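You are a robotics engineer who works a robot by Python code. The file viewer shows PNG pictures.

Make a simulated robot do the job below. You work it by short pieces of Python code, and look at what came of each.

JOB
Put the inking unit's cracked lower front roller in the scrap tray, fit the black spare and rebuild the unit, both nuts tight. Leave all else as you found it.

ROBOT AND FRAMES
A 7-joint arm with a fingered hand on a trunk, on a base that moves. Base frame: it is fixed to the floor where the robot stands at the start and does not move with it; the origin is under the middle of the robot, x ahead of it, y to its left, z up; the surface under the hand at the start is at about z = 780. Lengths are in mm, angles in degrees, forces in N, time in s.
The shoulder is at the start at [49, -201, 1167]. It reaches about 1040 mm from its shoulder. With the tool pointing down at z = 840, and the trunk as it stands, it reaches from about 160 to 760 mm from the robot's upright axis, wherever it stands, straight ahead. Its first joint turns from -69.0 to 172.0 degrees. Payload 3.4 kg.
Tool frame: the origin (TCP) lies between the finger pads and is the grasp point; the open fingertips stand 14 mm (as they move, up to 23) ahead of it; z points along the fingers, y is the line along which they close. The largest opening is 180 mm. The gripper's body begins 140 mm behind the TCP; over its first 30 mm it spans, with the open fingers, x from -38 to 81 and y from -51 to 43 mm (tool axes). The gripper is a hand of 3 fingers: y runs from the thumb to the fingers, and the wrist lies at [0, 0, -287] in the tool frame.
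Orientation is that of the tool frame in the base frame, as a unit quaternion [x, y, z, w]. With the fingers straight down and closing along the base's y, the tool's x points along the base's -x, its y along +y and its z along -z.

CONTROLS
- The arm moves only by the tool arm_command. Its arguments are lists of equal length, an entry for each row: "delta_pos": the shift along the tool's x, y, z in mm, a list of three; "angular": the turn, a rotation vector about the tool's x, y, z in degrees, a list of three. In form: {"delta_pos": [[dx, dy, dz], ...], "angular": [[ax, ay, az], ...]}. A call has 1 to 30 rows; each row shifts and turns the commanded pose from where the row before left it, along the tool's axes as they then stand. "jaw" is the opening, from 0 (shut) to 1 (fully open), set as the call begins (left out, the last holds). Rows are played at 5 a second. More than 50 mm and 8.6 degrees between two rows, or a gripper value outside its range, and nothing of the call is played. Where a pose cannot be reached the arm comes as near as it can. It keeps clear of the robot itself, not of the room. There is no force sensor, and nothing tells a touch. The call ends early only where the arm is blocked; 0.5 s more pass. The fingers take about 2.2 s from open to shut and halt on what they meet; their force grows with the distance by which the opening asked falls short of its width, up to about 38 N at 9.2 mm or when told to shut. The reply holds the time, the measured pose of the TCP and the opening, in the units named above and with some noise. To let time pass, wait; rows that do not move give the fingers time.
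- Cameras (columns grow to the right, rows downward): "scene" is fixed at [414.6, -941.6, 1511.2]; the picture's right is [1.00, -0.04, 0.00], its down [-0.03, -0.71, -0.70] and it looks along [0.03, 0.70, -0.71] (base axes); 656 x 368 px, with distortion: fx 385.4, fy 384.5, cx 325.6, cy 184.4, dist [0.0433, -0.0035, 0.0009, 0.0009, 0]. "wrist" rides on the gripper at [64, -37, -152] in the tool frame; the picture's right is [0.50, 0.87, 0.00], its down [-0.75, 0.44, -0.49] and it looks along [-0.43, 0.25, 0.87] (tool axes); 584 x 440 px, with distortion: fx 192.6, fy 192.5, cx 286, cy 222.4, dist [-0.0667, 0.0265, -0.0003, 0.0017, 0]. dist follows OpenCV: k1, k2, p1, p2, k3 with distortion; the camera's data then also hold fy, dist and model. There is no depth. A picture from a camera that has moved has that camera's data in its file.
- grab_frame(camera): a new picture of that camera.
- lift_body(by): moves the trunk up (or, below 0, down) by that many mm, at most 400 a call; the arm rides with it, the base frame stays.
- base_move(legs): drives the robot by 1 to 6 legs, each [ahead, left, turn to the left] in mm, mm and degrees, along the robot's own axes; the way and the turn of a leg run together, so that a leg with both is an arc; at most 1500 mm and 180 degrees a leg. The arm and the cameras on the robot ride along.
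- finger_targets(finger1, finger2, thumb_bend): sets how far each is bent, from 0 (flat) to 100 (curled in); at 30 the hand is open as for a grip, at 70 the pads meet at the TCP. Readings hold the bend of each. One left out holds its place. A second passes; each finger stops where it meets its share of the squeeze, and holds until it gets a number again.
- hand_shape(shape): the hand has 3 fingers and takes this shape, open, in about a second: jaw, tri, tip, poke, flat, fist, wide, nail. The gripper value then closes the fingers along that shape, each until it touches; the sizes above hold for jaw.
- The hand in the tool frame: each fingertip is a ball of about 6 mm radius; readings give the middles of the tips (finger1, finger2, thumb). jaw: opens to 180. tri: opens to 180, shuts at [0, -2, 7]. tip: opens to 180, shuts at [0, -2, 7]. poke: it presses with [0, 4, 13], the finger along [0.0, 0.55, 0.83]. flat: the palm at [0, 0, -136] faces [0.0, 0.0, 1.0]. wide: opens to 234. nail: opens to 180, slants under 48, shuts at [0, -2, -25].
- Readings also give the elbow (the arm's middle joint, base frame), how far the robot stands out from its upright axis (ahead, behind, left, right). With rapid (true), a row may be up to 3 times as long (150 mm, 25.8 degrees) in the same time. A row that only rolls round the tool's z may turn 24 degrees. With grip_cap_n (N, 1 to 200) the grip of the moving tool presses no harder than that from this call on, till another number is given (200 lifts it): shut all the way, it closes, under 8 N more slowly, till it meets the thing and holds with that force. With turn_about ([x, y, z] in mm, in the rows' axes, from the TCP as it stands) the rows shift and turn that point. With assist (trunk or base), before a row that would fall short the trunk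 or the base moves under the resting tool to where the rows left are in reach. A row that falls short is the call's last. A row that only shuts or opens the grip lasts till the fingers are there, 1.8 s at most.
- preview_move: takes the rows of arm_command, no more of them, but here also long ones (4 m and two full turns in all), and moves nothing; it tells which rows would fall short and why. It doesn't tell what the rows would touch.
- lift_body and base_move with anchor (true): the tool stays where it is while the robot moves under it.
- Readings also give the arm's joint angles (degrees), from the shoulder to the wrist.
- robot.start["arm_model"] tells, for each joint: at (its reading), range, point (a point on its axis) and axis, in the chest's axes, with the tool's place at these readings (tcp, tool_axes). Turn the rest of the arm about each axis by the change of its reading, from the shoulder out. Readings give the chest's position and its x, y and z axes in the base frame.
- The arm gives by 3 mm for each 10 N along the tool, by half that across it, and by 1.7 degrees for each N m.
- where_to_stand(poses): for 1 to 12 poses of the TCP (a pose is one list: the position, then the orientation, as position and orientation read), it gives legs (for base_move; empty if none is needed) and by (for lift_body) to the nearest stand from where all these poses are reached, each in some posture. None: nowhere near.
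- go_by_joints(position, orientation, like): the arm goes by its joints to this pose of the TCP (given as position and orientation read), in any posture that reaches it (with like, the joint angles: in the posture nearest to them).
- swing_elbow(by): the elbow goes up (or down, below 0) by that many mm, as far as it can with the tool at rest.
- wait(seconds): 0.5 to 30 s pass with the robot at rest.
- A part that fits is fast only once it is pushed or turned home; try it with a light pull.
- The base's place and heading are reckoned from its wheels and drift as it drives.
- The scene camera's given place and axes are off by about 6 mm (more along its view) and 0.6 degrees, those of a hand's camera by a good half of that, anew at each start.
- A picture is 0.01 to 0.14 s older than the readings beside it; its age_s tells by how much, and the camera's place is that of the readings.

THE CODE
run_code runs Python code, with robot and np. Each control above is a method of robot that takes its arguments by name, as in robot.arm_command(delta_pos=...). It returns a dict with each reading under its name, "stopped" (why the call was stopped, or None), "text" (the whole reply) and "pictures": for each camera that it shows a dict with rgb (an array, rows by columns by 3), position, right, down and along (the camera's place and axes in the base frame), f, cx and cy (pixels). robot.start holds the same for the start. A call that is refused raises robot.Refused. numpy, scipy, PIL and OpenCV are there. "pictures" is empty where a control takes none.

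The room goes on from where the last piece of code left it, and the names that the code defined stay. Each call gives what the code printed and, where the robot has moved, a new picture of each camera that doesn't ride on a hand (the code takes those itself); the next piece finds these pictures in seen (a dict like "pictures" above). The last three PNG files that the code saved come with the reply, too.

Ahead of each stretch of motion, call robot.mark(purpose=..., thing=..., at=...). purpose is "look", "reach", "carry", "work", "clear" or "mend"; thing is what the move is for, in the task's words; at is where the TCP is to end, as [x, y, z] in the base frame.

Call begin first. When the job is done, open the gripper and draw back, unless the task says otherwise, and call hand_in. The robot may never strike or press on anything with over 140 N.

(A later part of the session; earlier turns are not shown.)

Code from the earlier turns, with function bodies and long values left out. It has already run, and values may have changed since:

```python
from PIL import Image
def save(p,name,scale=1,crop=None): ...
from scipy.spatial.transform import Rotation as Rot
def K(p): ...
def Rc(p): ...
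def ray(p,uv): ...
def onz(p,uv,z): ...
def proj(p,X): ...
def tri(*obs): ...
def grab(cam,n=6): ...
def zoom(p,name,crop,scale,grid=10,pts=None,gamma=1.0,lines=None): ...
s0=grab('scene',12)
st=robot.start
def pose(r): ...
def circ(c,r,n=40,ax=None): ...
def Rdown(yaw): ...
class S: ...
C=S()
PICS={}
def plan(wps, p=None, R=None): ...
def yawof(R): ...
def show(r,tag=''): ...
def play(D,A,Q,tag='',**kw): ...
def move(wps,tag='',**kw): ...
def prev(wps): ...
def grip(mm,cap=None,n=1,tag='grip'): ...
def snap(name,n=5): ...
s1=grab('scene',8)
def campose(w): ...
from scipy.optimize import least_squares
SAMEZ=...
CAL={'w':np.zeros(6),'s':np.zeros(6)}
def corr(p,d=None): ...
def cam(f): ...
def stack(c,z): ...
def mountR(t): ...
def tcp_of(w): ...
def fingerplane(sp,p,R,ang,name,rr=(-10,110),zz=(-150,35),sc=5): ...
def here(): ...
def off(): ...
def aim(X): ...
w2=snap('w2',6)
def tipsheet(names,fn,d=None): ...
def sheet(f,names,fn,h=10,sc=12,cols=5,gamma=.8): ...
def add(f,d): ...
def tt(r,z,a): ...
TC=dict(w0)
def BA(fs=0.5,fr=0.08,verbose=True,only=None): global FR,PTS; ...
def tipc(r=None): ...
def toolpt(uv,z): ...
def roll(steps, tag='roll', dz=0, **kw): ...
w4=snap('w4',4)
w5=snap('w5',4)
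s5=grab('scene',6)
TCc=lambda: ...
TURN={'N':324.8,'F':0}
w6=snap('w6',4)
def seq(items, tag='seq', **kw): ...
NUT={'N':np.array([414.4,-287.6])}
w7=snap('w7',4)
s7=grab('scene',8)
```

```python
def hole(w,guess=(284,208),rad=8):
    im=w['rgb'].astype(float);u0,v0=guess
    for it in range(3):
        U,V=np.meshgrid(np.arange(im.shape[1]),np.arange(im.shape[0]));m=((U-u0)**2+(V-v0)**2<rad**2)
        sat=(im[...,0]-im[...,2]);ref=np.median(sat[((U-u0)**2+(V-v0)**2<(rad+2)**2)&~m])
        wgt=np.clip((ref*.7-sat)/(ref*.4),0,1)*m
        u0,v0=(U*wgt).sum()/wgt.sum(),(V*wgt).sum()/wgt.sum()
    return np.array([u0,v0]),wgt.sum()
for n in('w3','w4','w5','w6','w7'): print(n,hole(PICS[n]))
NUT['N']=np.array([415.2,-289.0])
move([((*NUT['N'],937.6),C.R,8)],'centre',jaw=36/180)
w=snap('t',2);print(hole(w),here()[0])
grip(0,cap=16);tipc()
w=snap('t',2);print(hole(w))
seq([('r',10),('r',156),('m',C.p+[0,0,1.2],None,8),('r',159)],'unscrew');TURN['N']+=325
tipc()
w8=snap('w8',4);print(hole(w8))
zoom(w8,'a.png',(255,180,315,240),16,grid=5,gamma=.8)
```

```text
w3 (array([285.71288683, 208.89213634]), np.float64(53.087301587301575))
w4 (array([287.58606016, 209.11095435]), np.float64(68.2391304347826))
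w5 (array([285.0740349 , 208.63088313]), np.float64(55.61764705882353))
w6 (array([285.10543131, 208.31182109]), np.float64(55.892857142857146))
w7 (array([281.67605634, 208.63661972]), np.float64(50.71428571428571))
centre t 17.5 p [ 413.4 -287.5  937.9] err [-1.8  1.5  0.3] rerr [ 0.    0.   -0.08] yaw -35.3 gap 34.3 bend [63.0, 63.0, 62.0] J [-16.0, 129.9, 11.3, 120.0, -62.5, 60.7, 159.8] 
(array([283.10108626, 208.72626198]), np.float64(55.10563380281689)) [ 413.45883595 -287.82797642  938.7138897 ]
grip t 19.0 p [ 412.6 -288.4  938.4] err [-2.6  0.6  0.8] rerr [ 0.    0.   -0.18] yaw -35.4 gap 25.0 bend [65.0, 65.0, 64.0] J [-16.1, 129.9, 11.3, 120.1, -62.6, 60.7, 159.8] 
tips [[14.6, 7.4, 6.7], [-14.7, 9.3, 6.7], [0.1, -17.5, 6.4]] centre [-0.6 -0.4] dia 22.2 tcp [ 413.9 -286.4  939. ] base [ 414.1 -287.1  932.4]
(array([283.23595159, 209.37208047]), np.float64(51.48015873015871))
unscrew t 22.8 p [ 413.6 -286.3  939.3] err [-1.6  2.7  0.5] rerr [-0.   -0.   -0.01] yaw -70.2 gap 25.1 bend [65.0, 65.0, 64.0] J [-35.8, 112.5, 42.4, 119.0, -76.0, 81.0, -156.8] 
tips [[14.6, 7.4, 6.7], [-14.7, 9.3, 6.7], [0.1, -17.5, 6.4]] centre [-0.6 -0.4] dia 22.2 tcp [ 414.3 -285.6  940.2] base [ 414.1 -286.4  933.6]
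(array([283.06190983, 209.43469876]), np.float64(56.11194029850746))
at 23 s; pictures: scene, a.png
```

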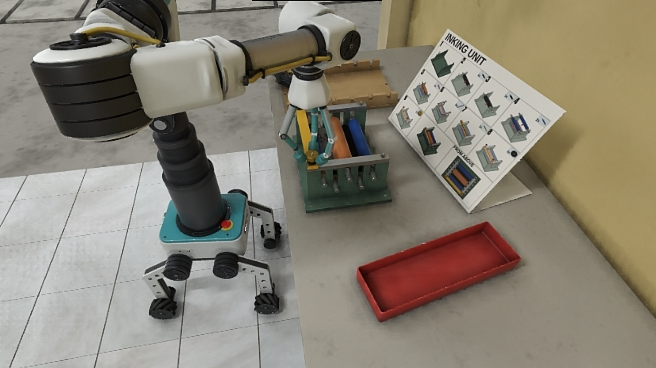

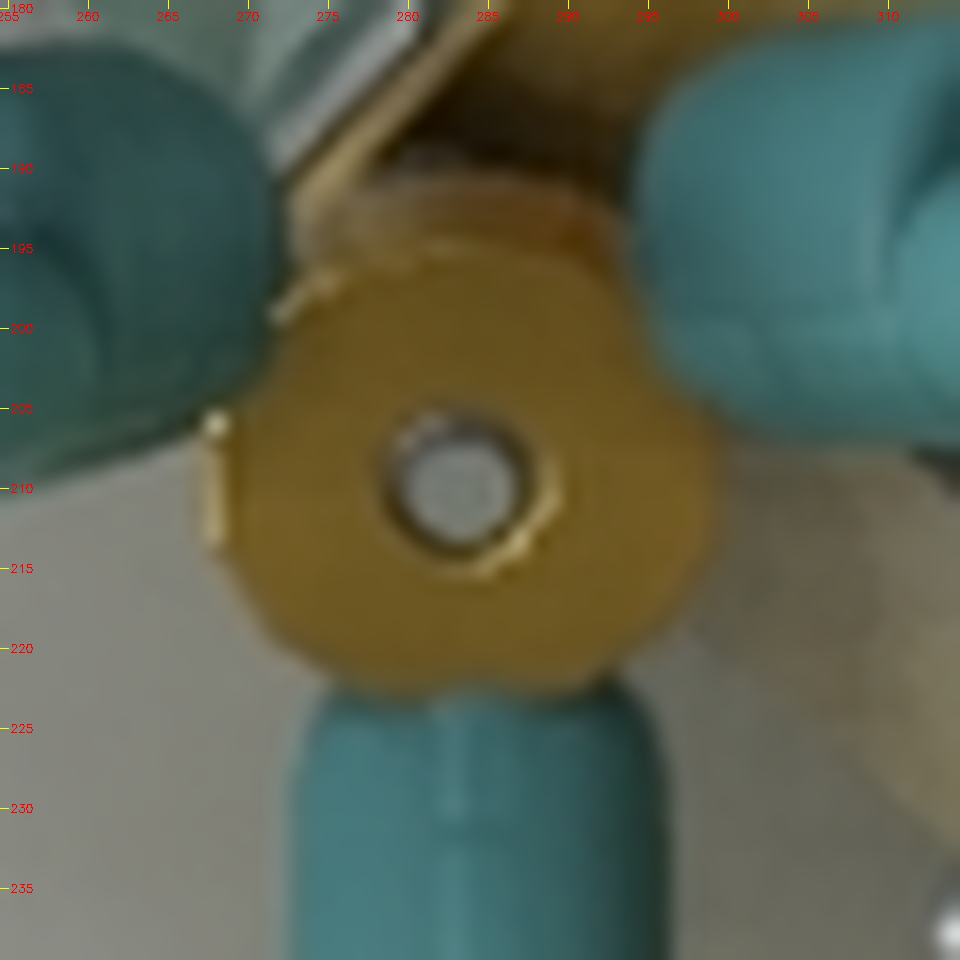

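```python
def zerr():
    return (here()[0][2]+C.last['position'][2])/2-C.p[2]
move([(C.p+[0,0,3.0],C.R,8)],'pull');print(zerr())
w9=snap('w9',4)
zoom(w9,'a.png',(255,180,315,240),16,grid=5,gamma=.8)
```

```text
pull t 23.3 p [ 413.7 -286.4  939.5] err [-1.5  2.6 -2.3] rerr [0.13 0.19 0.15] yaw -70.0 gap 25.6 bend [65.0, 65.0, 64.0] J [-35.9, 112.6, 42.4, 118.9, -75.9, 81.1, -157.0] 
-1.8419432877853978
at 23 s; pictures: scene, a.png
```

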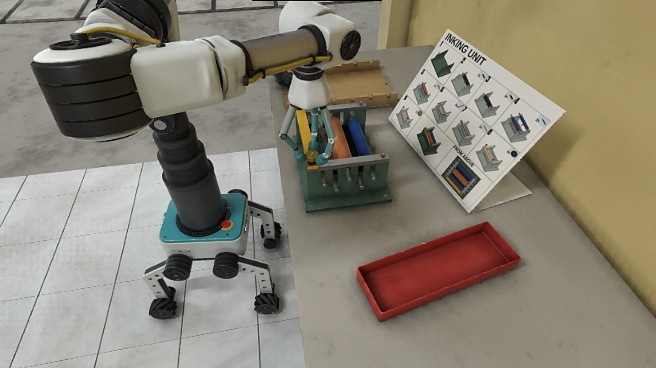

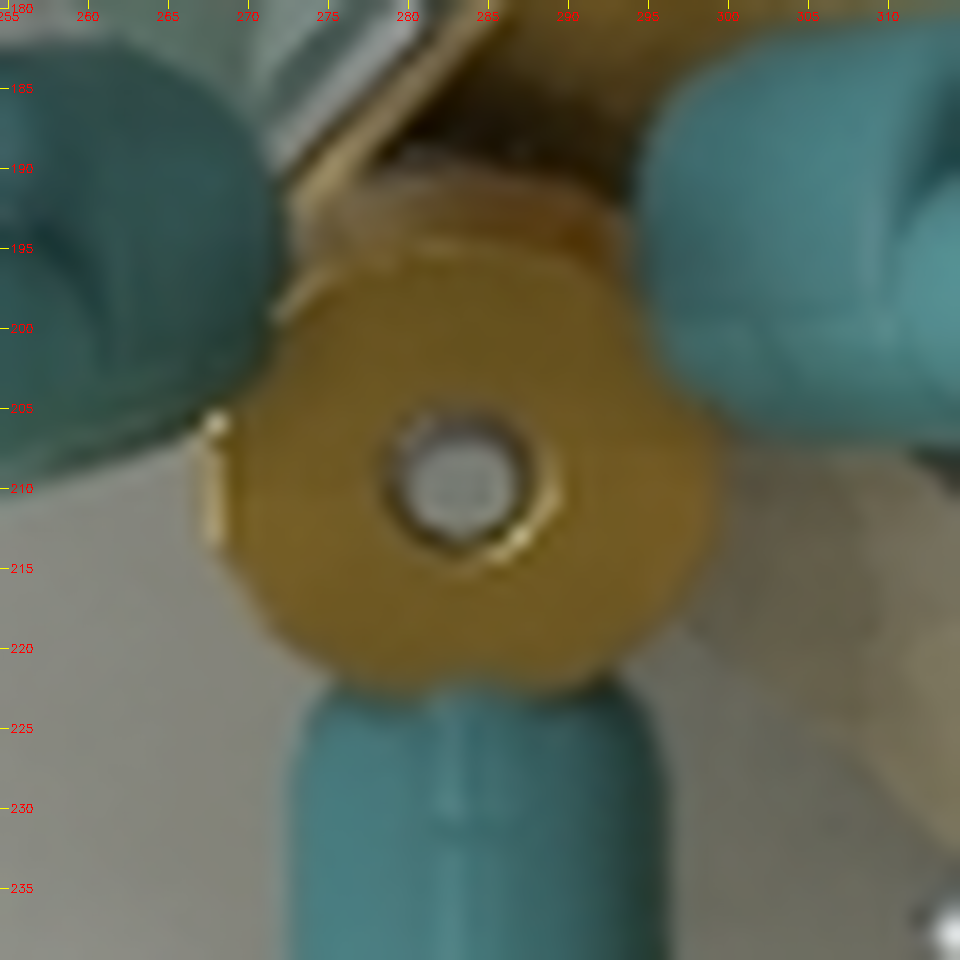

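```python
ZG={'N':937.6+1.2}
def stroke(k,ang=325,cap=16):
    seq([('m',(*NUT[k],ZG[k]),None,8),('z',1),('r',-ang)],'back',jaw=38/180)
    w=snap('t',2);h0=hole(w)[0];z0=zerr()
    grip(0,cap=cap)
    z1=zerr()
    seq([('r',ang/2),('m',C.p+[0,0,4.0],None,8),('r',ang/2)],'unscrew');TURN[k]+=ang;ZG[k]+=1.25*ang/360
    w=snap('t',3);z2=zerr();print('>>',k,TURN[k],'open',h0.round(1),'held',hole(w)[0].round(1),'zerr %.1f %.1f %.1f'%(z0,z1,z2))
    zoom(w,'a%d.png'%(int(TURN[k]/325+.5)%3),(255,180,315,240),12,grid=5,gamma=.8)
    return z2>z1-1.2
for i in range(2):
    if stroke('N'): print('FREE');break
```

```text
back t 27.1 p [ 413.5 -286.5  938.9] err [-1.7  2.5  0.1] rerr [0.   0.   0.03] yaw -35.2 gap 38.7 bend [62.0, 62.0, 61.0] J [-16.6, 129.2, 12.4, 119.8, -63.0, 61.7, 160.2] 
grip t 28.4 p [ 413.  -287.6  940.6] err [-2.2  1.4  1.8] rerr [0.   0.   0.03] yaw -35.2 gap 26.7 bend [65.0, 66.0, 64.0] J [-16.6, 129.2, 12.4, 119.8, -63.1, 61.7, 160.2] 
unscrew t 32.0 p [ 414.7 -287.6  941. ] err [-0.5  1.4 -1.8] rerr [ 0.06 -0.32  0.24] yaw -70.0 gap 27.0 bend [65.0, 66.0, 63.0] J [-36.2, 112.5, 43.3, 119.1, -76.2, 81.4, -156.5] 
>> N 974.8 open [282.8 208.1] held [282.3 208. ] zerr 1.2 1.8 -1.4
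back t 35.8 p [ 416.1 -287.8  941.2] err [0.9 1.2 1.3] rerr [ 0.07  0.22 -0.08] yaw -35.3 gap 38.1 bend [62.0, 62.0, 62.0] J [-16.8, 128.4, 13.2, 119.6, -63.4, 62.6, 160.5] 
grip t 37.1 p [ 415.8 -287.9  941.1] err [0.6 1.1 1.2] rerr [0.07 0.22 0.03] yaw -35.2 gap 24.2 bend [65.0, 65.0, 64.0] J [-16.8, 128.4, 13.3, 119.6, -63.4, 62.7, 160.4] 
unscrew t 40.7 p [ 415.5 -288.2  942. ] err [ 0.3  0.8 -1.9] rerr [ 0.12 -0.23 -0.26] yaw -70.5 gap 24.4 bend [65.0, 66.0, 64.0] J [-35.8, 112.4, 43.2, 119.1, -76.0, 81.6, -156.2] 
>> N 1299.8 open [282.8 207.5] held [282.6 207. ] zerr 0.5 0.4 -1.3
at 41 s; pictures: scene, a0.png, a1.png
```

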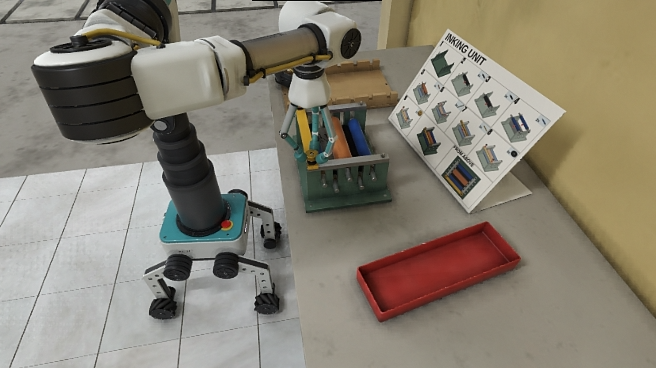

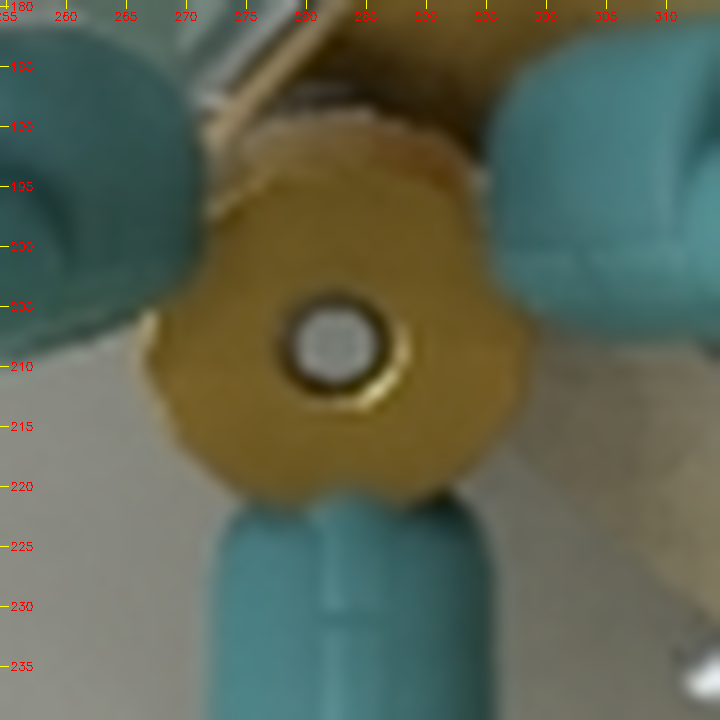

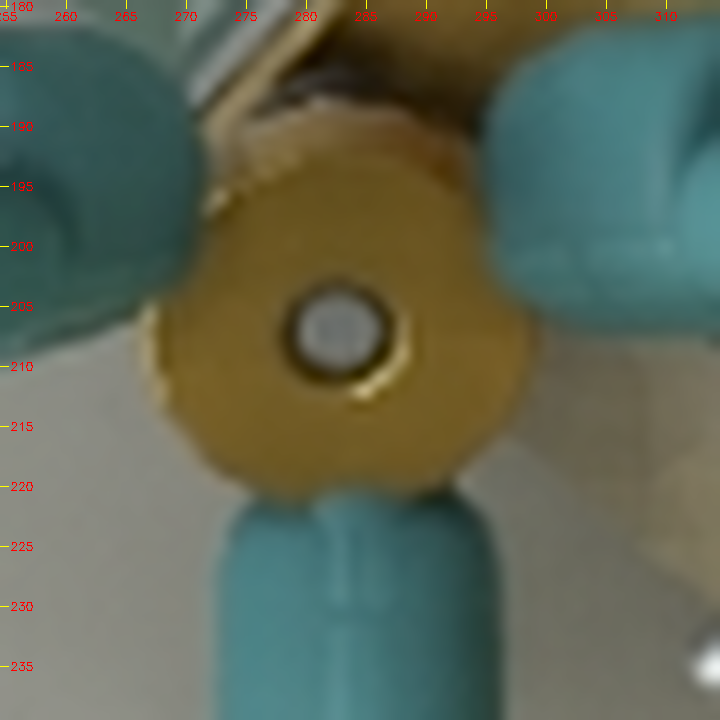

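```python
s8=grab('scene',12)
ims=[]
for s_ in (s0,s5,s8):
    zoom(s_,'/tmp/t.png',(300,145,323,173),18,grid=5,gamma=.8);ims.append(np.array(Image.open('/tmp/t.png')))
Image.fromarray(np.hstack(ims)).save('a.png')
for s_ in (s0,s5,s7,s8): print((s_['rgb'][147:170,310:313].astype(float).mean(1)[:,0]).round().astype(int))
print(proj(cam('s'),[PTS['studN'],PTS['studN']+[0,0,10]]))
```

```text
[161 136 127 131 136 129 146 145 170 112 122 152 124 102 102  81  29  28
  87 139 153 149 105]
[ 50  50  50  67  90  95 112 117 120  91 101 133 104  91  94  48  17  23
  66 122 139 135 102]
[ 78  79  72 102 122 118 131 120 113 100 106 122  97  82  87  47  13  18
  36  99 126 125 101]
[ 53  52  73  86  99  61  80 110 104 104 131  99  90  90  76  12  20  26
  79 129 142 138 102]
[[311.62337886 154.08779851]
 [311.50571723 150.71696838]]
at 41 s; pictures: t.png, a.png
```

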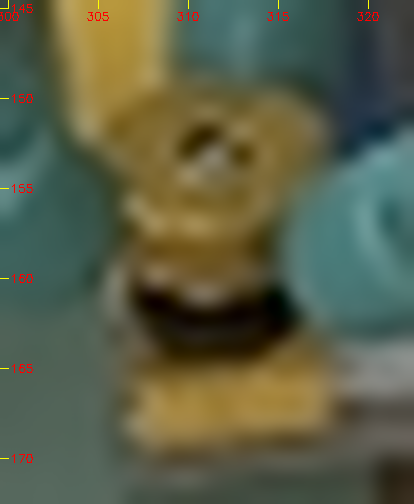

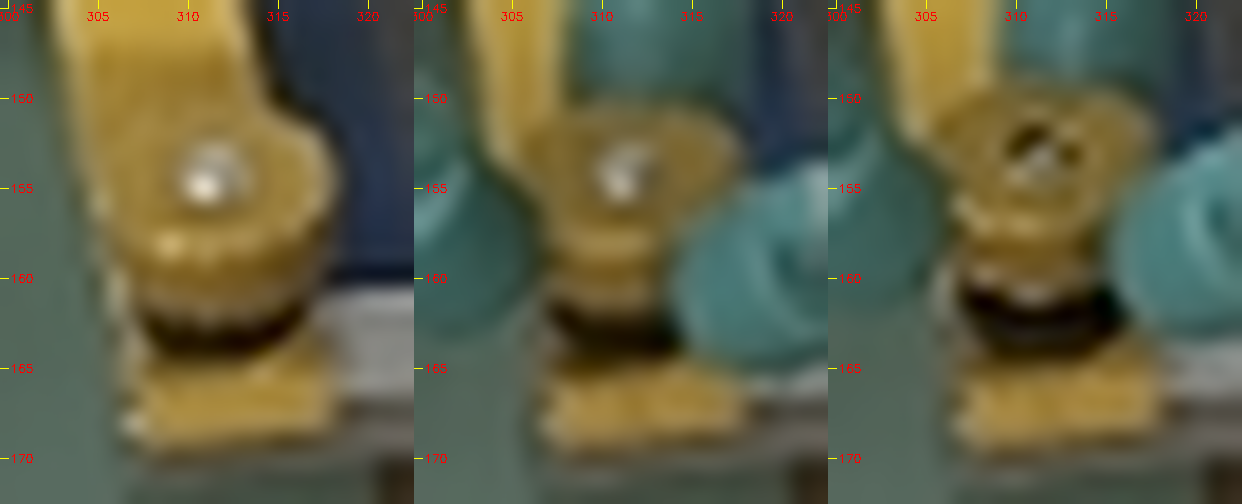

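```python
PITCH=1.15
def stroke(k,ang=325,cap=16):
    seq([('m',(*NUT[k],ZG[k]),None,8),('z',1),('r',-ang)],'back',jaw=38/180)
    w=snap('t',2);h0=hole(w)[0];z0=zerr()
    grip(0,cap=cap)
    z1=zerr()
    seq([('r',ang/2),('m',C.p+[0,0,4.3],None,8),('r',ang/2)],'unscrew');TURN[k]+=ang;ZG[k]+=PITCH*ang/360
    w=snap('t',3);z2=zerr();print('>>',k,TURN[k],'open',h0.round(1),'held',hole(w)[0].round(1),'zerr %.1f %.1f %.1f'%(z0,z1,z2))
    s_=grab('scene',5);u,v=proj(cam('s'),PTS['stud'+k])[0].round().astype(int)
    zoom(w,'/tmp/t.png',(260,183,310,233),7,grid=5,gamma=.8);a=np.array(Image.open('/tmp/t.png'))
    zoom(s_,'/tmp/t.png',(u-12,v-11,u+13,v+14),14,grid=5,gamma=.8);b=np.array(Image.open('/tmp/t.png'))
    STR.append(np.vstack([a,b]));Image.fromarray(np.hstack(STR[-4:])).save('a.png')
    return z2>-0.6
STR=[];ZG['N']-=0.6
for i in range(3):
    if stroke('N'): print('FREE');break
```

```text
back t 44.5 p [ 415.3 -287.9  941.3] err [0.1 1.1 0.8] rerr [ 0.03  0.11 -0.08] yaw -35.3 gap 37.5 bend [62.0, 62.0, 61.0] J [-17.3, 127.4, 14.5, 119.4, -64.2, 63.9, 161.0] 
grip t 45.9 p [ 414.9 -288.6  941.2] err [-0.3  0.4  0.7] rerr [ 0.03  0.11 -0.08] yaw -35.3 gap 25.0 bend [65.0, 66.0, 64.0] J [-17.5, 127.2, 14.6, 119.4, -64.4, 63.9, 161.0] 
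unscrew t 49.5 p [ 414.1 -289.5  945. ] err [-1.1 -0.5  0.2] rerr [-0.16 -0.03 -0.17] yaw -70.4 gap 24.8 bend [65.0, 66.0, 64.0] J [-35.4, 112.7, 43.2, 118.8, -75.6, 82.1, -156.7] 
>> N 1624.8 open [283.4 207.5] held [284.6 207.3] zerr 1.1 0.7 0.9
FREE
at 50 s; pictures: scene, t.png, a.png
```

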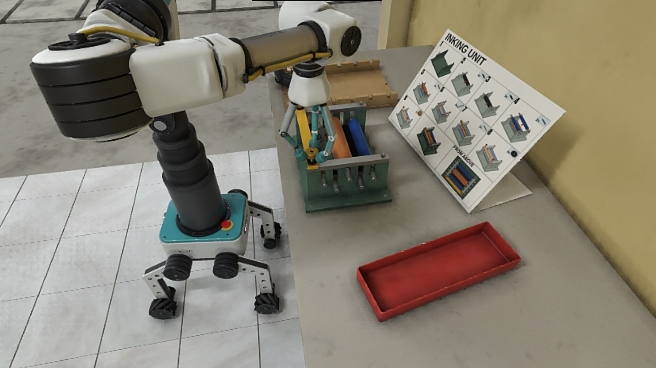

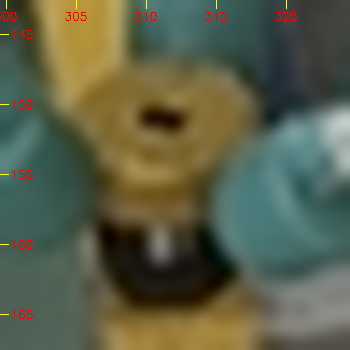

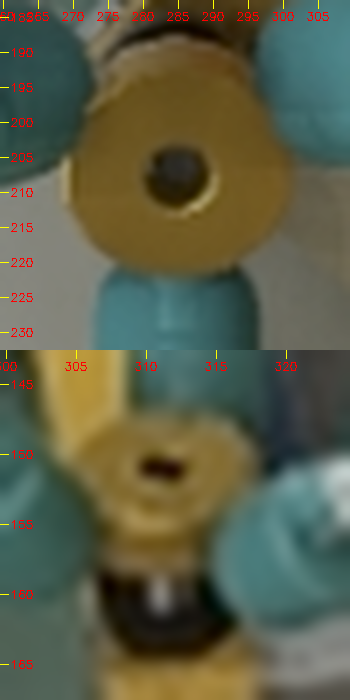

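```python
w10=snap('w10',4)
sheet('w4',list(PTS),'a.png')
sheet('w5',list(PTS),'b.png')
zoom(w4,'c.png',(0,150,150,320),7,gamma=.8)
```

```text
at 50 s; pictures: t.png, b.png, c.png
```

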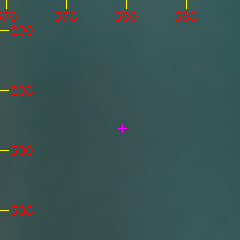

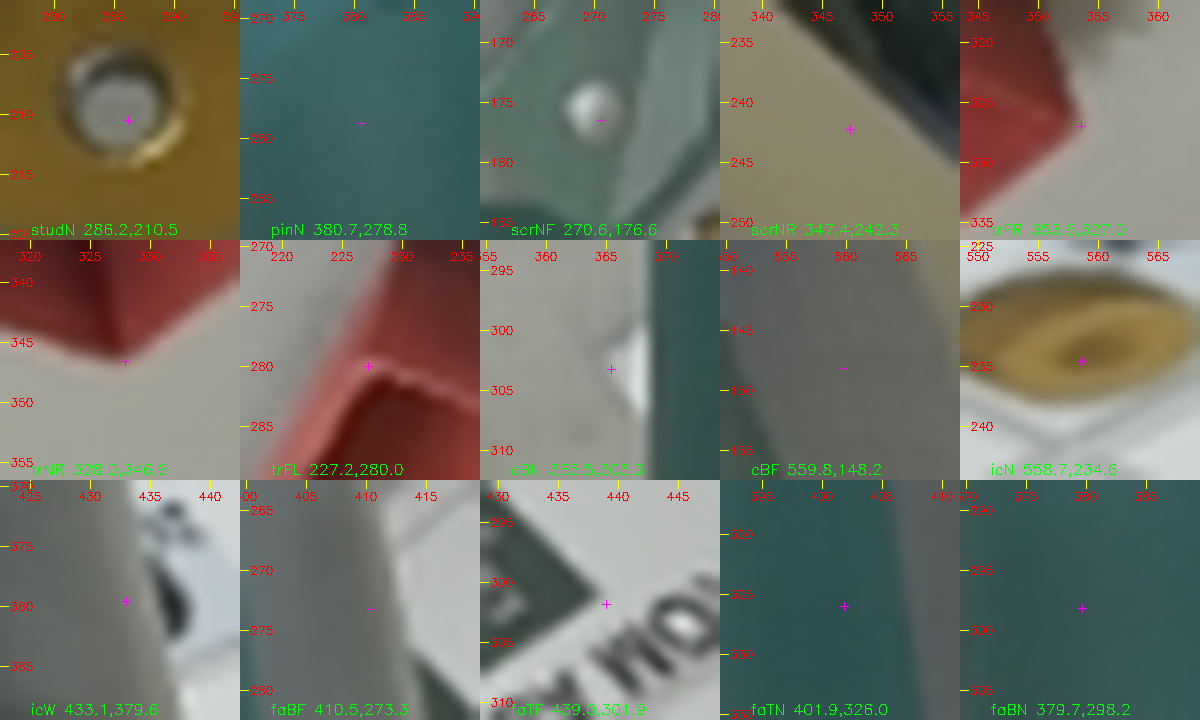

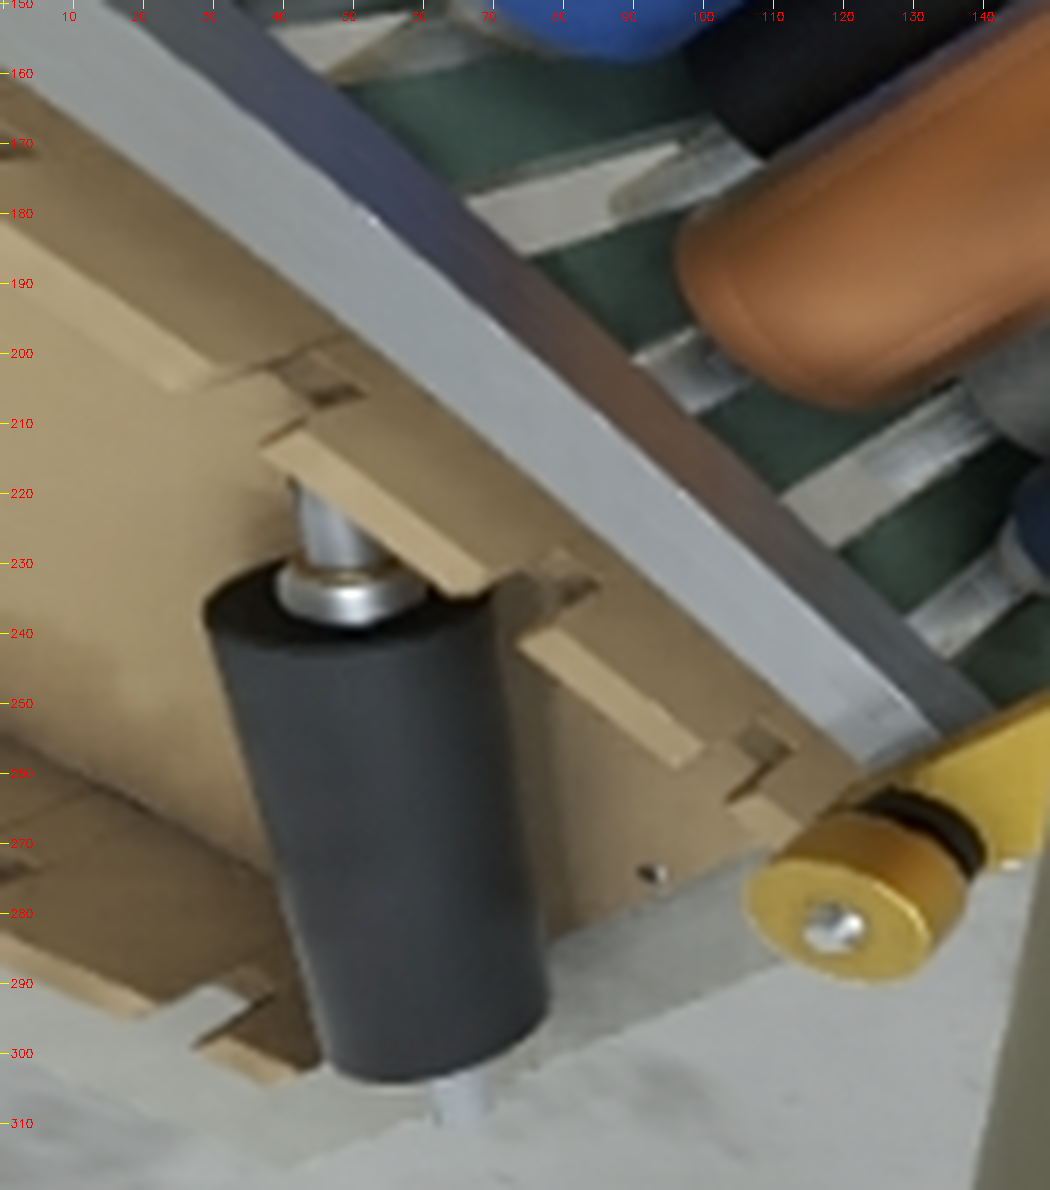

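```python
zoom(s0,'a.png',(270,50,405,125),9,gamma=.9)
zoom(s1,'b.png',(265,50,345,125),12,gamma=.9)
zoom(w2,'c.png',(450,60,584,300),5,gamma=.9)
```

```text
at 50 s; pictures: a.png, b.png, c.png
```

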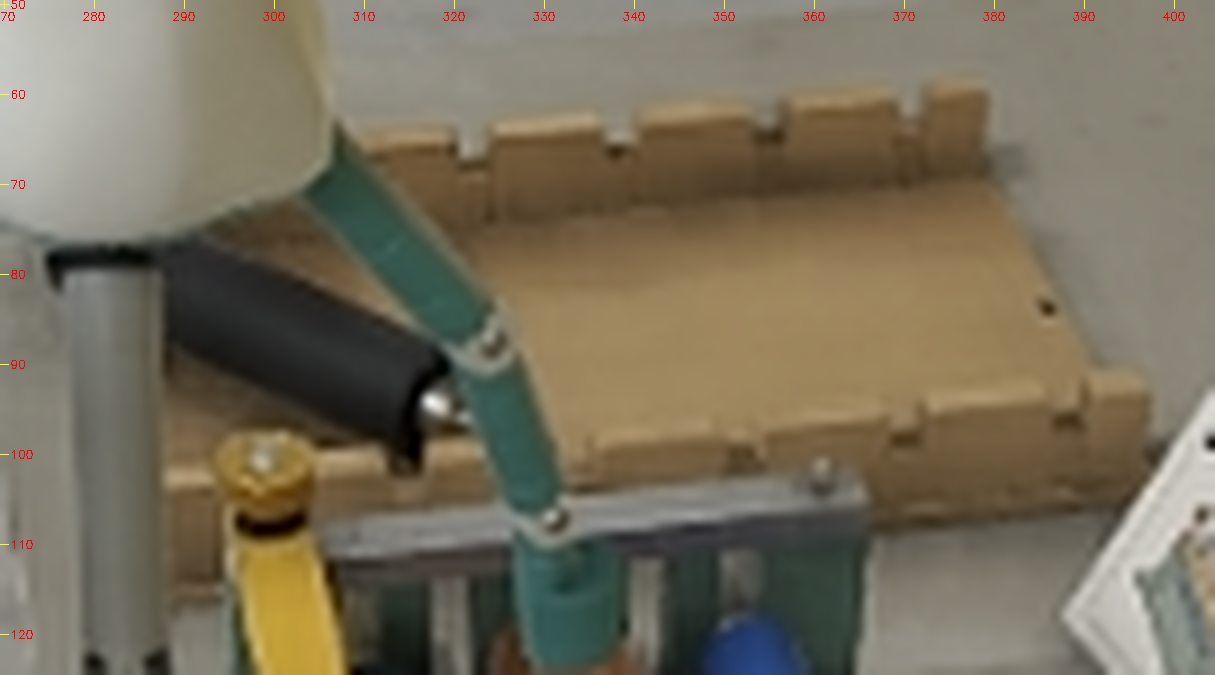

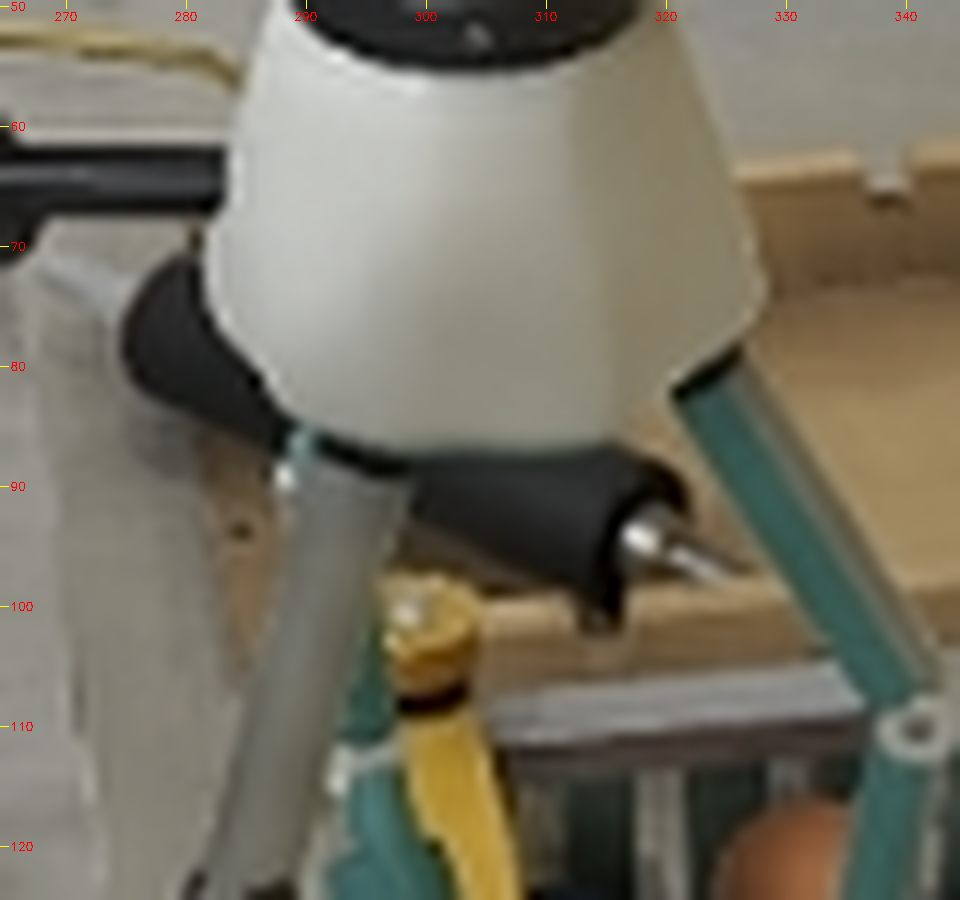

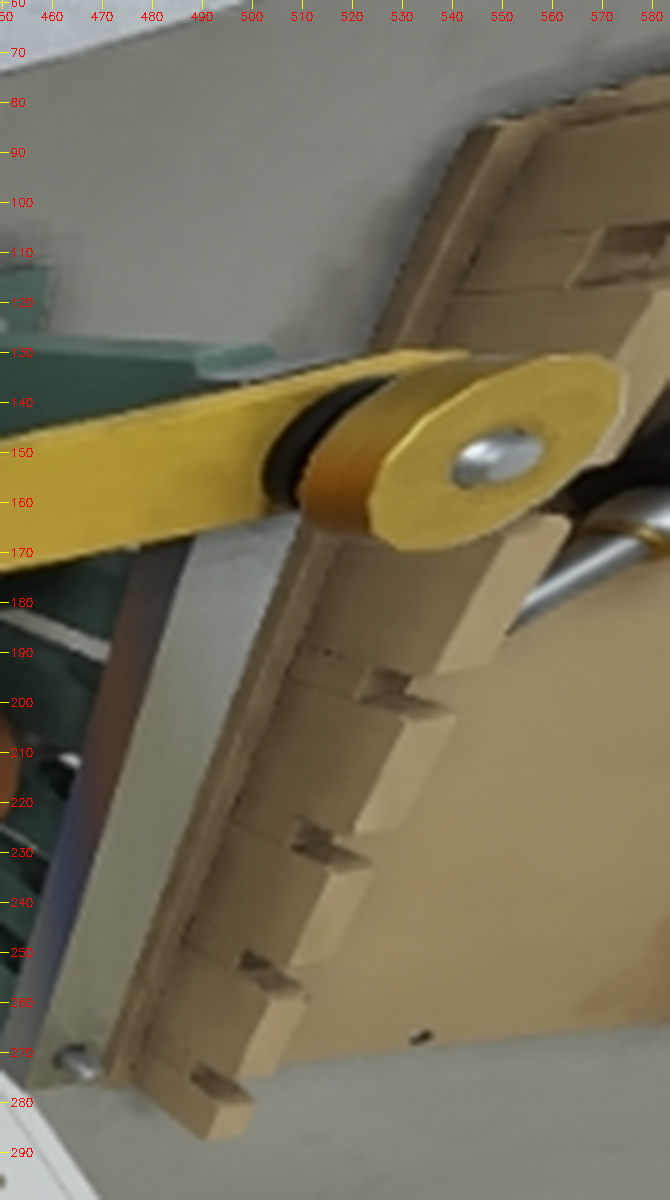

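```python
add('w4',dict(studF=(118.6,282.0),scrNF=(303.8,168.2),rkF=(92.8,274.3),studN=(287.4,210.8),scrNR=(239.5,19.3),
  s2rn=(43.3,211),s2rf=(36.5,214.3),s2fn=(70,231.5),s1rn=(79,238.7),s1rf=(73.8,241.7),s1fn=(101,256),s1ff=(96.3,259)))
add('w1',dict(s1fn=(529.7,125.5),s1ff=(541.5,122.7),s1rn=(517.7,155.5),s2fn=(513,165.5),s2rn=(505,190.5),s2rf=(513.5,188.7),
  s3fn=(500,198),s3rn=(493.3,217.7),s4fn=(490,224.5),s4rn=(484.5,241.8),s5fn=(481.5,247.7),s5rn=(477,263.3),s6fn=(474.7,268.5),s6rn=(472.5,274.3)))
add('w2',dict(s6rn=(490.5,287.3),s6fn=(493.7,280.7),s5rn=(497.3,275),s5fn=(503.3,258.2),s4rn=(507.5,251.8),s4fn=(515.5,233.3),s3rn=(520.3,226.3),s3fn=(530,204),s2rn=(537,195),s2rf=(549,192)))
add('s',dict(s6fn=(390.3,92.6),s6rn=(397.2,92.2),s5fn=(372.3,94.6),s5rn=(386,93.2),s4fn=(354.3,97.3),s4rn=(368,95.6),s3fn=(335.5,99.5),s3rn=(349.7,97.8)))
add('w5',dict(studN=(285.3,209.6),scrNF=(270.1,175.8),trFR=(353.4,327),trNR=(328,346.8),trFL=(227,279.5),icN=(559,233),faTF=(438.7,301.2)))
SAMEZ+=[('s6rn',k) for k in('s1fn','s1ff','s1rn','s2fn','s2rn','s2rf','s3fn','s3rn','s4fn','s4rn','s5fn','s5rn','s6fn')]
BA(fs=.7,fr=.1)
```

```text
w [ 1.05 -0.19 -1.82 -0.26  0.24  0.1 ] [0.38 0.39 0.7  0.11 0.11 0.16] 
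s [ 4.07 -0.83 -1.57 -0.37 -0.15  0.16] [3.05 2.23 4.19 0.12 0.18 0.17] cost 52.2 156
{'w0': {'studN': [0.4, 0.7]}, 'w1': {'s2rn': [-0.5, -0.9], 's2rf': [0.2, -0.9]}, 'w2': {'pinN': [-0.3, -0.9]}, 'w4': {'studF': [-0.2, 0.8], 's2rn': [-0.8, -0.1]}, 's': {'peak': [0.0, -0.7], 's3fn': [0.7, -0.2], 's5fn': [-0.0, 0.8]}, 'hand': [[0.2, 0.0], [-0.1, 0.2], [-0.4, 0.2], [-0.4, -0.2], [-0.1, -0.0], [0.4, 0.1], [-0.1, 0.1], [-0.5, -0.4], [0.3, -0.0]]}
{'w0': [0.33, 1.08, 0.13, -0.04, 0.0, 0.02], 'w1': [0.56, -0.35, -0.06, 0.15, -0.01, -0.02], 'w2': [-0.82, -1.81, 0.1, -0.08, 0.13, 0.08], 'w4': [0.57, -0.05, -1.24, 0.02, 0.0, -0.05], 'w5': [0.22, 0.02, 0.38, 0.01, -0.02, 0.01]}
studN [ 412.7 -288.1  937.5] [0.5 0.5 1.1]
studF [383.3 -70.6 937.1] [0.9 1.5 1.2]
pinN [ 580.  -265.9  910.9] [1.4 0.9 1.5]
pinF [550.6 -49.3 910.8] [1.6 1.9 1.6]
scrNF [ 405.8 -314.7  792.7] [0.6 0.6 1.8]
scrNR [ 593.9 -288.7  792.8] [1.3 0.9 1.9]
scrFF [370.2 -47.6 792.7] [1.1 1.6 1.9]
rkR [675.8 238.8 789.7] [2.9 4.4 2.8]
rkF [325.2 191.8 789.7] [1.8 4.  2.8]
trFR [ 804.5 -404.2  820.2] [2.4 1.6 1.9]
trNR [ 841.2 -502.9  820. ] [2.6 1.9 1.9]
trFL [ 499.  -514.4  820.3] [1.2 1.3 1.8]
cBN [ 788.6 -351.   787.2] [2.6 1.9 2.6]
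cBF [652.2  42.7 787.1] [2.4 3.3 2.7]
icN [724.3 -35.  860.6] [2.6 2.2 2. ]
icW [ 863.5 -305.8  935.2] [3.  2.  1.9]
faBF [ 751.7 -226.5  795.7] [2.3 1.5 2.2]
faTF [ 783.5 -215.2  854.8] [2.4 1.5 1.9]
faTN [ 815.  -302.8  853.6] [2.6 1.7 2.1]
faBN [ 782.8 -313.6  795.1] [2.7 1.9 2.8]
peak [ 789.1   41.5 1011.4] [2.9 2.8 1.5]
s2rn [477.9  95.7 826.2] [1.6 2.8 2.1]
s2rf [475.9 110.1 826.1] [1.6 2.9 2.1]
s2fn [435.3  88.9 826. ] [1.5 2.7 2.1]
s1rn [419.   87.3 826. ] [1.4 2.7 2.1]
s1fn [375.9  80.4 825.9] [1.4 2.7 2.1]
s1ff [373.7  93.6 826.1] [1.5 2.8 2.1]
s3fn [493.8  95.3 826.1] [1.6 2.8 2.1]
s3rn [536.6 103.3 826. ] [1.8 2.9 2.1]
s4fn [551.6 103.5 826. ] [1.8 2.9 2.1]
s4rn [594.7 111.4 825.9] [2.1 3.  2.1]
s5fn [610.  111.5 826. ] [2.1 3.  2.1]
s5rn [655.1 120.9 826. ] [2.3 3.1 2.1]
s6fn [670.6 121.4 826.1] [2.5 3.1 2.1]
s6rn [691.  124.3 826. ] [2.5 3.1 2. ]
at 50 s; pictures: none, as the robot has not moved
```

```python
keys=['s1fn','s1rn','s2fn','s2rn','s3fn','s3rn','s4fn','s4rn','s5fn','s5rn','s6fn','s6rn']
XY=np.array([PTS[k][:2] for k in keys]);m=XY.mean(0);e=np.linalg.svd(XY-m)[2][0];e*=np.sign(e[0]);nrm=np.array([-e[1],e[0]])
print('rack yaw',np.degrees(np.arctan2(e[1],e[0])),((XY-XY[0])@e).round(1),((XY-m)@nrm).round(1))
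RK0=m+e*((XY[0]-m)@e-35)+7*nrm;RKe,RKn=e,nrm
def rk(s,v,z=826): return np.r_[RK0+s*RKe+v*RKn,z]
def inrk(X): return np.array([(X[:2]-RK0)@RKe,(X[:2]-RK0)@RKn,X[2]]).round(1)
c=cam('s')
for uv in [(372.5,59.8),(379,59.3),(356.7,61.5),(369,60.3),(340.5,63.2),(353,62),(324.3,64.7),(336.5,63.6)]: print('far rail',inrk(onz(c,uv,826)))
c4=cam('w4')
for uv in [(27.3,299),(39,304.5),(18.3,294.7)]: print('far rail w4',inrk(onz(c4,uv,826)))
print('spare near face',tri((cam('s'),(316.8,93)),(cam('w1'),(543.5,162)),(c4,(49.5,235))))
print('spare ends',inrk(onz(cam('s'),(267.5,72),809)),inrk(onz(cam('w0'),(517,252),809)),inrk(onz(cam('w1'),(515,183),809)))
us=PTS['studF']-PTS['studN'];print('unit yaw',np.degrees(np.arctan2(us[1],us[0]))-90,np.linalg.norm(us),np.linalg.norm(PTS['pinN'][:2]-PTS['studN'][:2]),np.linalg.norm(PTS['pinF'][:2]-PTS['studF'][:2]),np.linalg.norm(PTS['pinF']-PTS['pinN']))
def reach(X,yaw):
    D,A,Q=plan([(C.p+[0,0,60],C.R,4000,170),(np.r_[X[:2],1000],Rdown(yaw),4000,170),(X,Rdown(yaw),4000,170)]);r=robot.preview_move(delta_pos=D,angular=A);print(np.round(X),yaw,r['text'].split('fingertips')[0].replace('\n',' '))
for X in [rk(116,0,840),rk(293,0,840),rk(204,109,830),rk(263,109,830),rk(322,109,840),rk(95,218,840),rk(234,218,840),(645,-520,810),(670,-510,810)]:
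    reach(np.array(X,float),190)
```

```text
rack yaw 7.905957348477219 [  0.   43.6  60.  103.1 118.9 162.3 177.2 221.  236.1 282.1 297.5 318.1] [-0.1  0.8  0.2  1.  -1.6  0.5 -1.4  0.5 -1.5  1.6 -0.1  0. ]
far rail [331.6 213.3 826. ]
far rail [355.4 212.2 826. ]
far rail [273.1 212.3 826. ]
far rail [318.3 212.2 826. ]
far rail [213.9 211.5 826. ]
far rail [259.4 211.3 826. ]
far rail [155.5 211.9 826. ]
far rail [199.4 211.4 826. ]
far rail w4 [ 20.8 225.9 826. ]
far rail w4 [-5.000e-01  2.258e+02  8.260e+02]
far rail w4 [ 36.4 225.3 826. ]
spare near face (array([436.39500506, 146.22222643, 816.13867927]), [3.2, 1.1, 2.2])
spare ends [-45.6 229.2 809. ] [-38.5 238.3 809. ] [138.9  27.3 809. ]
unit yaw 7.6867904812791465 219.48770696608605 168.80259292245339 168.70317141041846 218.58480686756155
[455.  99. 840.] 190 would fall short: row 2, 3 (row 2: joint 1, 2 at its end (1 is at the shoulder); short by 138.0 mm and 35.0 degrees; another posture of the arm reaches the last pose; with assist the robot looks for a place from which the rows are in reach) 
[630. 123. 840.] 190 would fall short: row 2, 3 (row 2: joint 1, 2 at its end (1 is at the shoulder); short by 215.0 mm and 46.0 degrees; another posture of the arm reaches the last pose; with assist the robot looks for a place from which the rows are in reach) 
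[527. 219. 830.] 190 would fall short: row 2, 3 (row 2: joint 1, 2 at its end (1 is at the shoulder); short by 269.0 mm and 52.0 degrees; another posture of the arm reaches the last pose; with assist the robot looks for a place from which the rows are in reach) 
[586. 227. 830.] 190 would fall short: row 2, 3 (row 2: joint 1, 2 at its end (1 is at the shoulder); short by 294.0 mm and 54.0 degrees; another posture of the arm reaches the last pose; with assist the robot looks for a place from which the rows are in reach) 
[644. 235. 840.] 190 would fall short: row 2, 3 (row 2: joint 1, 2 at its end (1 is at the shoulder); short by 323.0 mm and 56.0 degrees; another posture of the arm reaches the last pose; with assist the robot looks for a place from which the rows are in reach) 
[404. 312. 840.] 190 would fall short: row 2, 3 (row 2: joint 2 at its end (1 is at the shoulder); short by 345.0 mm and 57.0 degrees; another posture of the arm reaches the last pose; with assist the robot looks for a place from which the rows are in reach) 
[542. 331. 840.] 190 would fall short: row 2, 3 (row 2: joint 1, 2 at its end (1 is at the shoulder); short by 382.0 mm and 60.0 degrees; the last pose is in reach with the trunk moved by -150.0 mm; with assist the robot looks for a place from which the rows are in reach) 
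[ 645. -520.  810.] 190 every row is in reach 
[ 670. -510.  810.] 190 every row is in reach
at 50 s; pictures: scene
```

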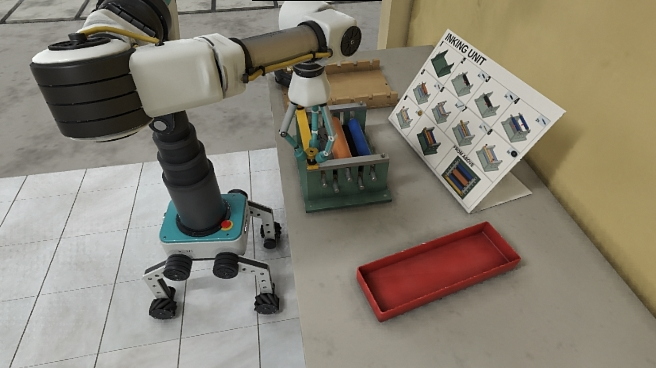

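```python
AM=st['arm_model'];AT=np.array(AM['at']);RG=np.array(AM['range']);PT=np.array(AM['point']);AX=np.array(AM['axis']);AX/=np.linalg.norm(AX,axis=1)[:,None]
def rodr(a,t):
    Kx=np.array([[0,-a[2],a[1]],[a[2],0,-a[0]],[-a[1],a[0],0]]);return np.eye(3)+np.sin(t)*Kx+(1-np.cos(t))*Kx@Kx
def fk(q,cp,cA):
    R=np.array(cA).T.copy();t=np.array(cp,float);pts=[];axs=[]
    for i in range(7):
        pts.append(R@PT[i]+t);axs.append(R@AX[i]);Ri=rodr(AX[i],np.radians(q[i]-AT[i]));t=t+R@(PT[i]-Ri@PT[i]);R=R@Ri
    return R@np.array(AM['tcp'])+t,R@np.array(AM['tool_axes']).T,np.array(pts),np.array(axs)
L=C.last;print(L['chest position'],L['chest axes'],L['trunk travel left (down, up)'],L['elbow'],L['robot x, y, heading'])
p_,R_,pts_,_=fk(L['joint angles'],L['chest position'],L['chest axes']);print(p_,L['position'],pts_.round())
def ikdown(X,cp,cA,q0,yaw=None):
    # tool straight down, roll free; keeps away from joint ends
    def f(q):
        p,R,pts,_=fk(np.r_[q,0],cp,cA);mid=RG[:6].mean(1);h=(RG[:6,1]-RG[:6,0])/2
        return np.r_[(p-X),200*R[:2,2],200*(R[2,2]+1),0.5*((q-mid)/h)**3]
    o=least_squares(f,np.clip(q0[:6],RG[:6,0]+1,RG[:6,1]-1),bounds=(RG[:6,0],RG[:6,1]));return o.x,np.linalg.norm(o.fun[:6]),fk(np.r_[o.x,0],cp,cA)[2][3]
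TG=dict(nutN=(413,-288,940),nutF=(383,-70,940),nutFup=(383,-70,1010),roll=(455,-170,860),rollup=(455,-170,1010),seg2=rk(116,0,840),seg5=rk(293,0,840),n4=rk(204,109,830),n4up=rk(204,109,1000),n5=rk(263,109,830),n6=rk(322,109,840),far=rk(95,218,840),spare=rk(50,130,820),tray=(645,-520,810),trayup=(645,-520,950))
cp0=np.array(L['chest position']);cA0=np.array(L['chest axes'])
for dx,dy,dz in [(0,0,0),(0,0,100),(0,0,200),(30,150,100),(30,150,200)]:
    print('---',dx,dy,dz)
    for k,X in TG.items():
        q,e_,el=ikdown(np.array(X,float),cp0+[dx,dy,dz],cA0,np.array([60,40,-20,80,-30,80.]));print(k,q.round(),'err %.0f'%e_,'elbow',el.round())
```

```text
[32.0, -6.9, 1167.9] [[0.9951, 0.0006, -0.0989], [0.0, 1.0, 0.0059], [0.0989, -0.0059, 0.9951]] [-275.0, 267.0] [180.8, -548.2, 1278.3] [0.5, 0.7, -0.2]
[ 412.54819418 -283.70866697  948.76689899] [414.1, -289.5, 945.0] [[  50. -126. 1167.]
 [  50. -201. 1167.]
 [  79. -308. 1200.]
 [ 178. -548. 1279.]
 [ 282. -493. 1271.]
 [ 412. -281. 1236.]
 [ 412. -282. 1181.]]
--- 0 0 0
nutN [107.  74. -94. 118. -84.  95.] err 0 elbow [ 186. -561. 1193.]
nutF [ 113.   40. -100.  121.  -78.   84.] err 0 elbow [ 351. -424. 1257.]
nutFup [121.  40. -99. 118. -69.  88.] err 0 elbow [ 336. -424. 1300.]
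roll [101.  53. -99. 113. -89.  84.] err 0 elbow [ 304. -491. 1183.]
rollup [ 120.   52. -101.  110.  -73.   93.] err 0 elbow [ 290. -485. 1271.]
seg2 [ 101.   12. -102.   94.  -85.   79.] err 0 elbow [ 432. -251. 1195.]
seg5 [ 96.   1. -99.  52. -84.  84.] err 0 elbow [ 435. -173. 1164.]
n4 [ 96.  -7. -99.  61. -86.  82.] err 0 elbow [ 427. -121. 1162.]
n4up [ 114.   -8. -101.   59.  -67.   89.] err 0 elbow [ 409. -118. 1282.]
n5 [ 94. -13. -97.  44. -87.  84.] err 0 elbow [ 418.  -86. 1150.]
n6 [ 91. -23. -86.  17. -96.  87.] err 2 elbow [ 391.  -21. 1144.]
far [ 96. -19. -97.  65. -86.  83.] err 0 elbow [ 402.  -43. 1166.]
spare [  97.   -6. -100.   88.  -88.   80.] err 0 elbow [ 429. -128. 1171.]
tray [ 89.  56. -91.  47. -88.  83.] err 0 elbow [ 291. -501. 1140.]
trayup [107.  56. -99.  47. -85.  94.] err 0 elbow [ 290. -501. 1209.]
--- 0 0 100
nutN [ 89.  74. -89. 119. -94.  86.] err 0 elbow [ 186. -562. 1252.]
nutF [ 101.   39. -102.  121.  -91.   80.] err 0 elbow [ 366. -421. 1288.]
nutFup [ 110.   40. -101.  122.  -82.   83.] err 0 elbow [ 357. -424. 1338.]
roll [  86.   52.  -97.  110. -100.   79.] err 0 elbow [ 306. -486. 1221.]
rollup [ 108.   53. -100.  113.  -84.   87.] err 0 elbow [ 300. -491. 1314.]
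seg2 [  89.   11. -102.   90.  -97.   77.] err 0 elbow [ 429. -247. 1214.]
seg5 [ 86.  -1. -96.  47. -93.  79.] err 0 elbow [ 427. -162. 1197.]
n4 [ 84.  -8. -97.  56. -97.  79.] err 0 elbow [ 417. -113. 1187.]
n4up [ 104.   -7. -100.   62.  -78.   85.] err 0 elbow [ 425. -122. 1314.]
n5 [ 83. -15. -94.  38. -97.  80.] err 0 elbow [ 404.  -73. 1184.]
n6 [  81.  -23.  -74.   16. -114.   81.] err 8 elbow [ 382.  -23. 1187.]
far [  82.  -20.  -96.   61. -100.   82.] err 0 elbow [ 390.  -41. 1180.]
spare [  83.   -6. -101.   83. -101.   79.] err 0 elbow [ 419. -128. 1179.]
tray [ 78.  52. -86.  40. -89.  75.] err 0 elbow [ 302. -483. 1188.]
trayup [ 94.  56. -94.  48. -87.  86.] err 0 elbow [ 289. -504. 1260.]
--- 0 0 200
nutN [  73.   71.  -85.  115. -104.   78.] err 0 elbow [ 192. -556. 1309.]
nutF [  87.   39. -102.  117. -105.   78.] err 0 elbow [ 365. -417. 1310.]
nutFup [  96.   39. -102.  121.  -95.   80.] err 0 elbow [ 368. -420. 1365.]
roll [  73.   49.  -94.  103. -110.   73.] err 0 elbow [ 302. -473. 1260.]
rollup [ 93.  53. -98. 112. -95.  82.] err 0 elbow [ 306. -490. 1352.]
seg2 [  77.   10. -101.   82. -107.   74.] err 0 elbow [ 411. -238. 1237.]
seg5 [  76.   -5.  -93.   35. -101.   73.] err 0 elbow [ 406. -133. 1235.]
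n4 [  73.  -11.  -95.   46. -106.   74.] err 0 elbow [ 391.  -95. 1221.]
n4up [ 92.  -8. -98.  60. -89.  81.] err 0 elbow [ 426. -119. 1339.]
n5 [  72.  -21.  -89.   21. -107.   73.] err 0 elbow [ 369.  -35. 1229.]
n6 [  70.  -23.  -57.   14. -137.   72.] err 22 elbow [ 367.  -26. 1233.]
far [  69.  -21.  -95.   52. -113.   79.] err 0 elbow [ 359.  -33. 1208.]
spare [  70.   -6. -101.   75. -113.   77.] err 0 elbow [ 389. -127. 1199.]
tray [ 68.  42. -82.  23. -88.  68.] err 0 elbow [ 325. -435. 1231.]
trayup [ 82.  54. -88.  44. -89.  78.] err 0 elbow [ 297. -493. 1309.]
--- 30 150 100
nutN [  3. 108. -18. 112. -80.  65.] err 0 elbow [ 116. -420. 1375.]
nutF [ 93.  69. -94. 131. -95.  86.] err 0 elbow [ 247. -399. 1256.]
nutFup [105.  69. -95. 131. -85.  91.] err 0 elbow [ 245. -399. 1291.]
roll [  74.   75.  -83.  112. -101.   79.] err 0 elbow [ 205. -414. 1221.]
rollup [100.  77. -91. 115. -87.  93.] err 0 elbow [ 200. -418. 1276.]
seg2 [  88.   35. -102.  109. -102.   77.] err 0 elbow [ 409. -245. 1213.]
seg5 [ 88.  22. -98.  73. -94.  77.] err 0 elbow [ 443. -169. 1210.]
n4 [  87.   15. -101.   85.  -97.   76.] err 0 elbow [ 455. -119. 1206.]
n4up [ 107.   16. -102.   90.  -79.   81.] err 0 elbow [ 452. -127. 1335.]
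n5 [  87.   11. -100.   73.  -95.   77.] err 0 elbow [ 458.  -95. 1202.]
n6 [ 87.   6. -98.  58. -93.  78.] err 0 elbow [ 460.  -61. 1203.]
far [  88.    2. -103.   94.  -99.   78.] err 0 elbow [ 461.  -31. 1208.]
spare [  87.   14. -106.  109. -104.   76.] err 0 elbow [ 454. -117. 1199.]
tray [  73.   44.   -0.    7. -164.   79.] err 5 elbow [ 349. -316. 1188.]
trayup [ 92.  52. -88.  16. -90.  88.] err 0 elbow [ 339. -337. 1252.]
--- 30 150 200
nutN [ 32.  89. -47. 108. -98.  71.] err 0 elbow [ 112. -436. 1350.]
nutF [  75.   67.  -90.  127. -108.   79.] err 0 elbow [ 249. -392. 1302.]
nutFup [ 87.  69. -93. 130. -99.  84.] err 0 elbow [ 248. -398. 1340.]
roll [  61.   70.  -81.  105. -109.   70.] err 0 elbow [ 216. -401. 1277.]
rollup [ 82.  76. -85. 114. -96.  84.] err 0 elbow [ 201. -417. 1340.]
seg2 [  75.   33. -100.  102. -112.   73.] err 0 elbow [ 395. -235. 1241.]
seg5 [  77.   20.  -96.   65. -101.   72.] err 0 elbow [ 433. -150. 1245.]
n4 [  76.   13. -100.   77. -106.   72.] err 0 elbow [ 438. -107. 1233.]
n4up [  96.   16. -102.   89.  -90.   78.] err 0 elbow [ 459. -124. 1360.]
n5 [  76.    9.  -98.   64. -103.   72.] err 0 elbow [ 441.  -78. 1233.]
n6 [  76.    3.  -95.   48. -101.   73.] err 0 elbow [ 443.  -39. 1238.]
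far [  75.    2. -103.   86. -110.   76.] err 0 elbow [ 438.  -31. 1223.]
spare [  73.   15. -106.  101. -116.   75.] err 0 elbow [ 428. -118. 1215.]
tray [  63.   41.    7.    7. -164.   67.] err 23 elbow [ 338. -307. 1237.]
trayup [  77.   44.   -3.    7. -164.   83.] err 1 elbow [ 352. -319. 1308.]
at 50 s; pictures: none, as the robot has not moved
```

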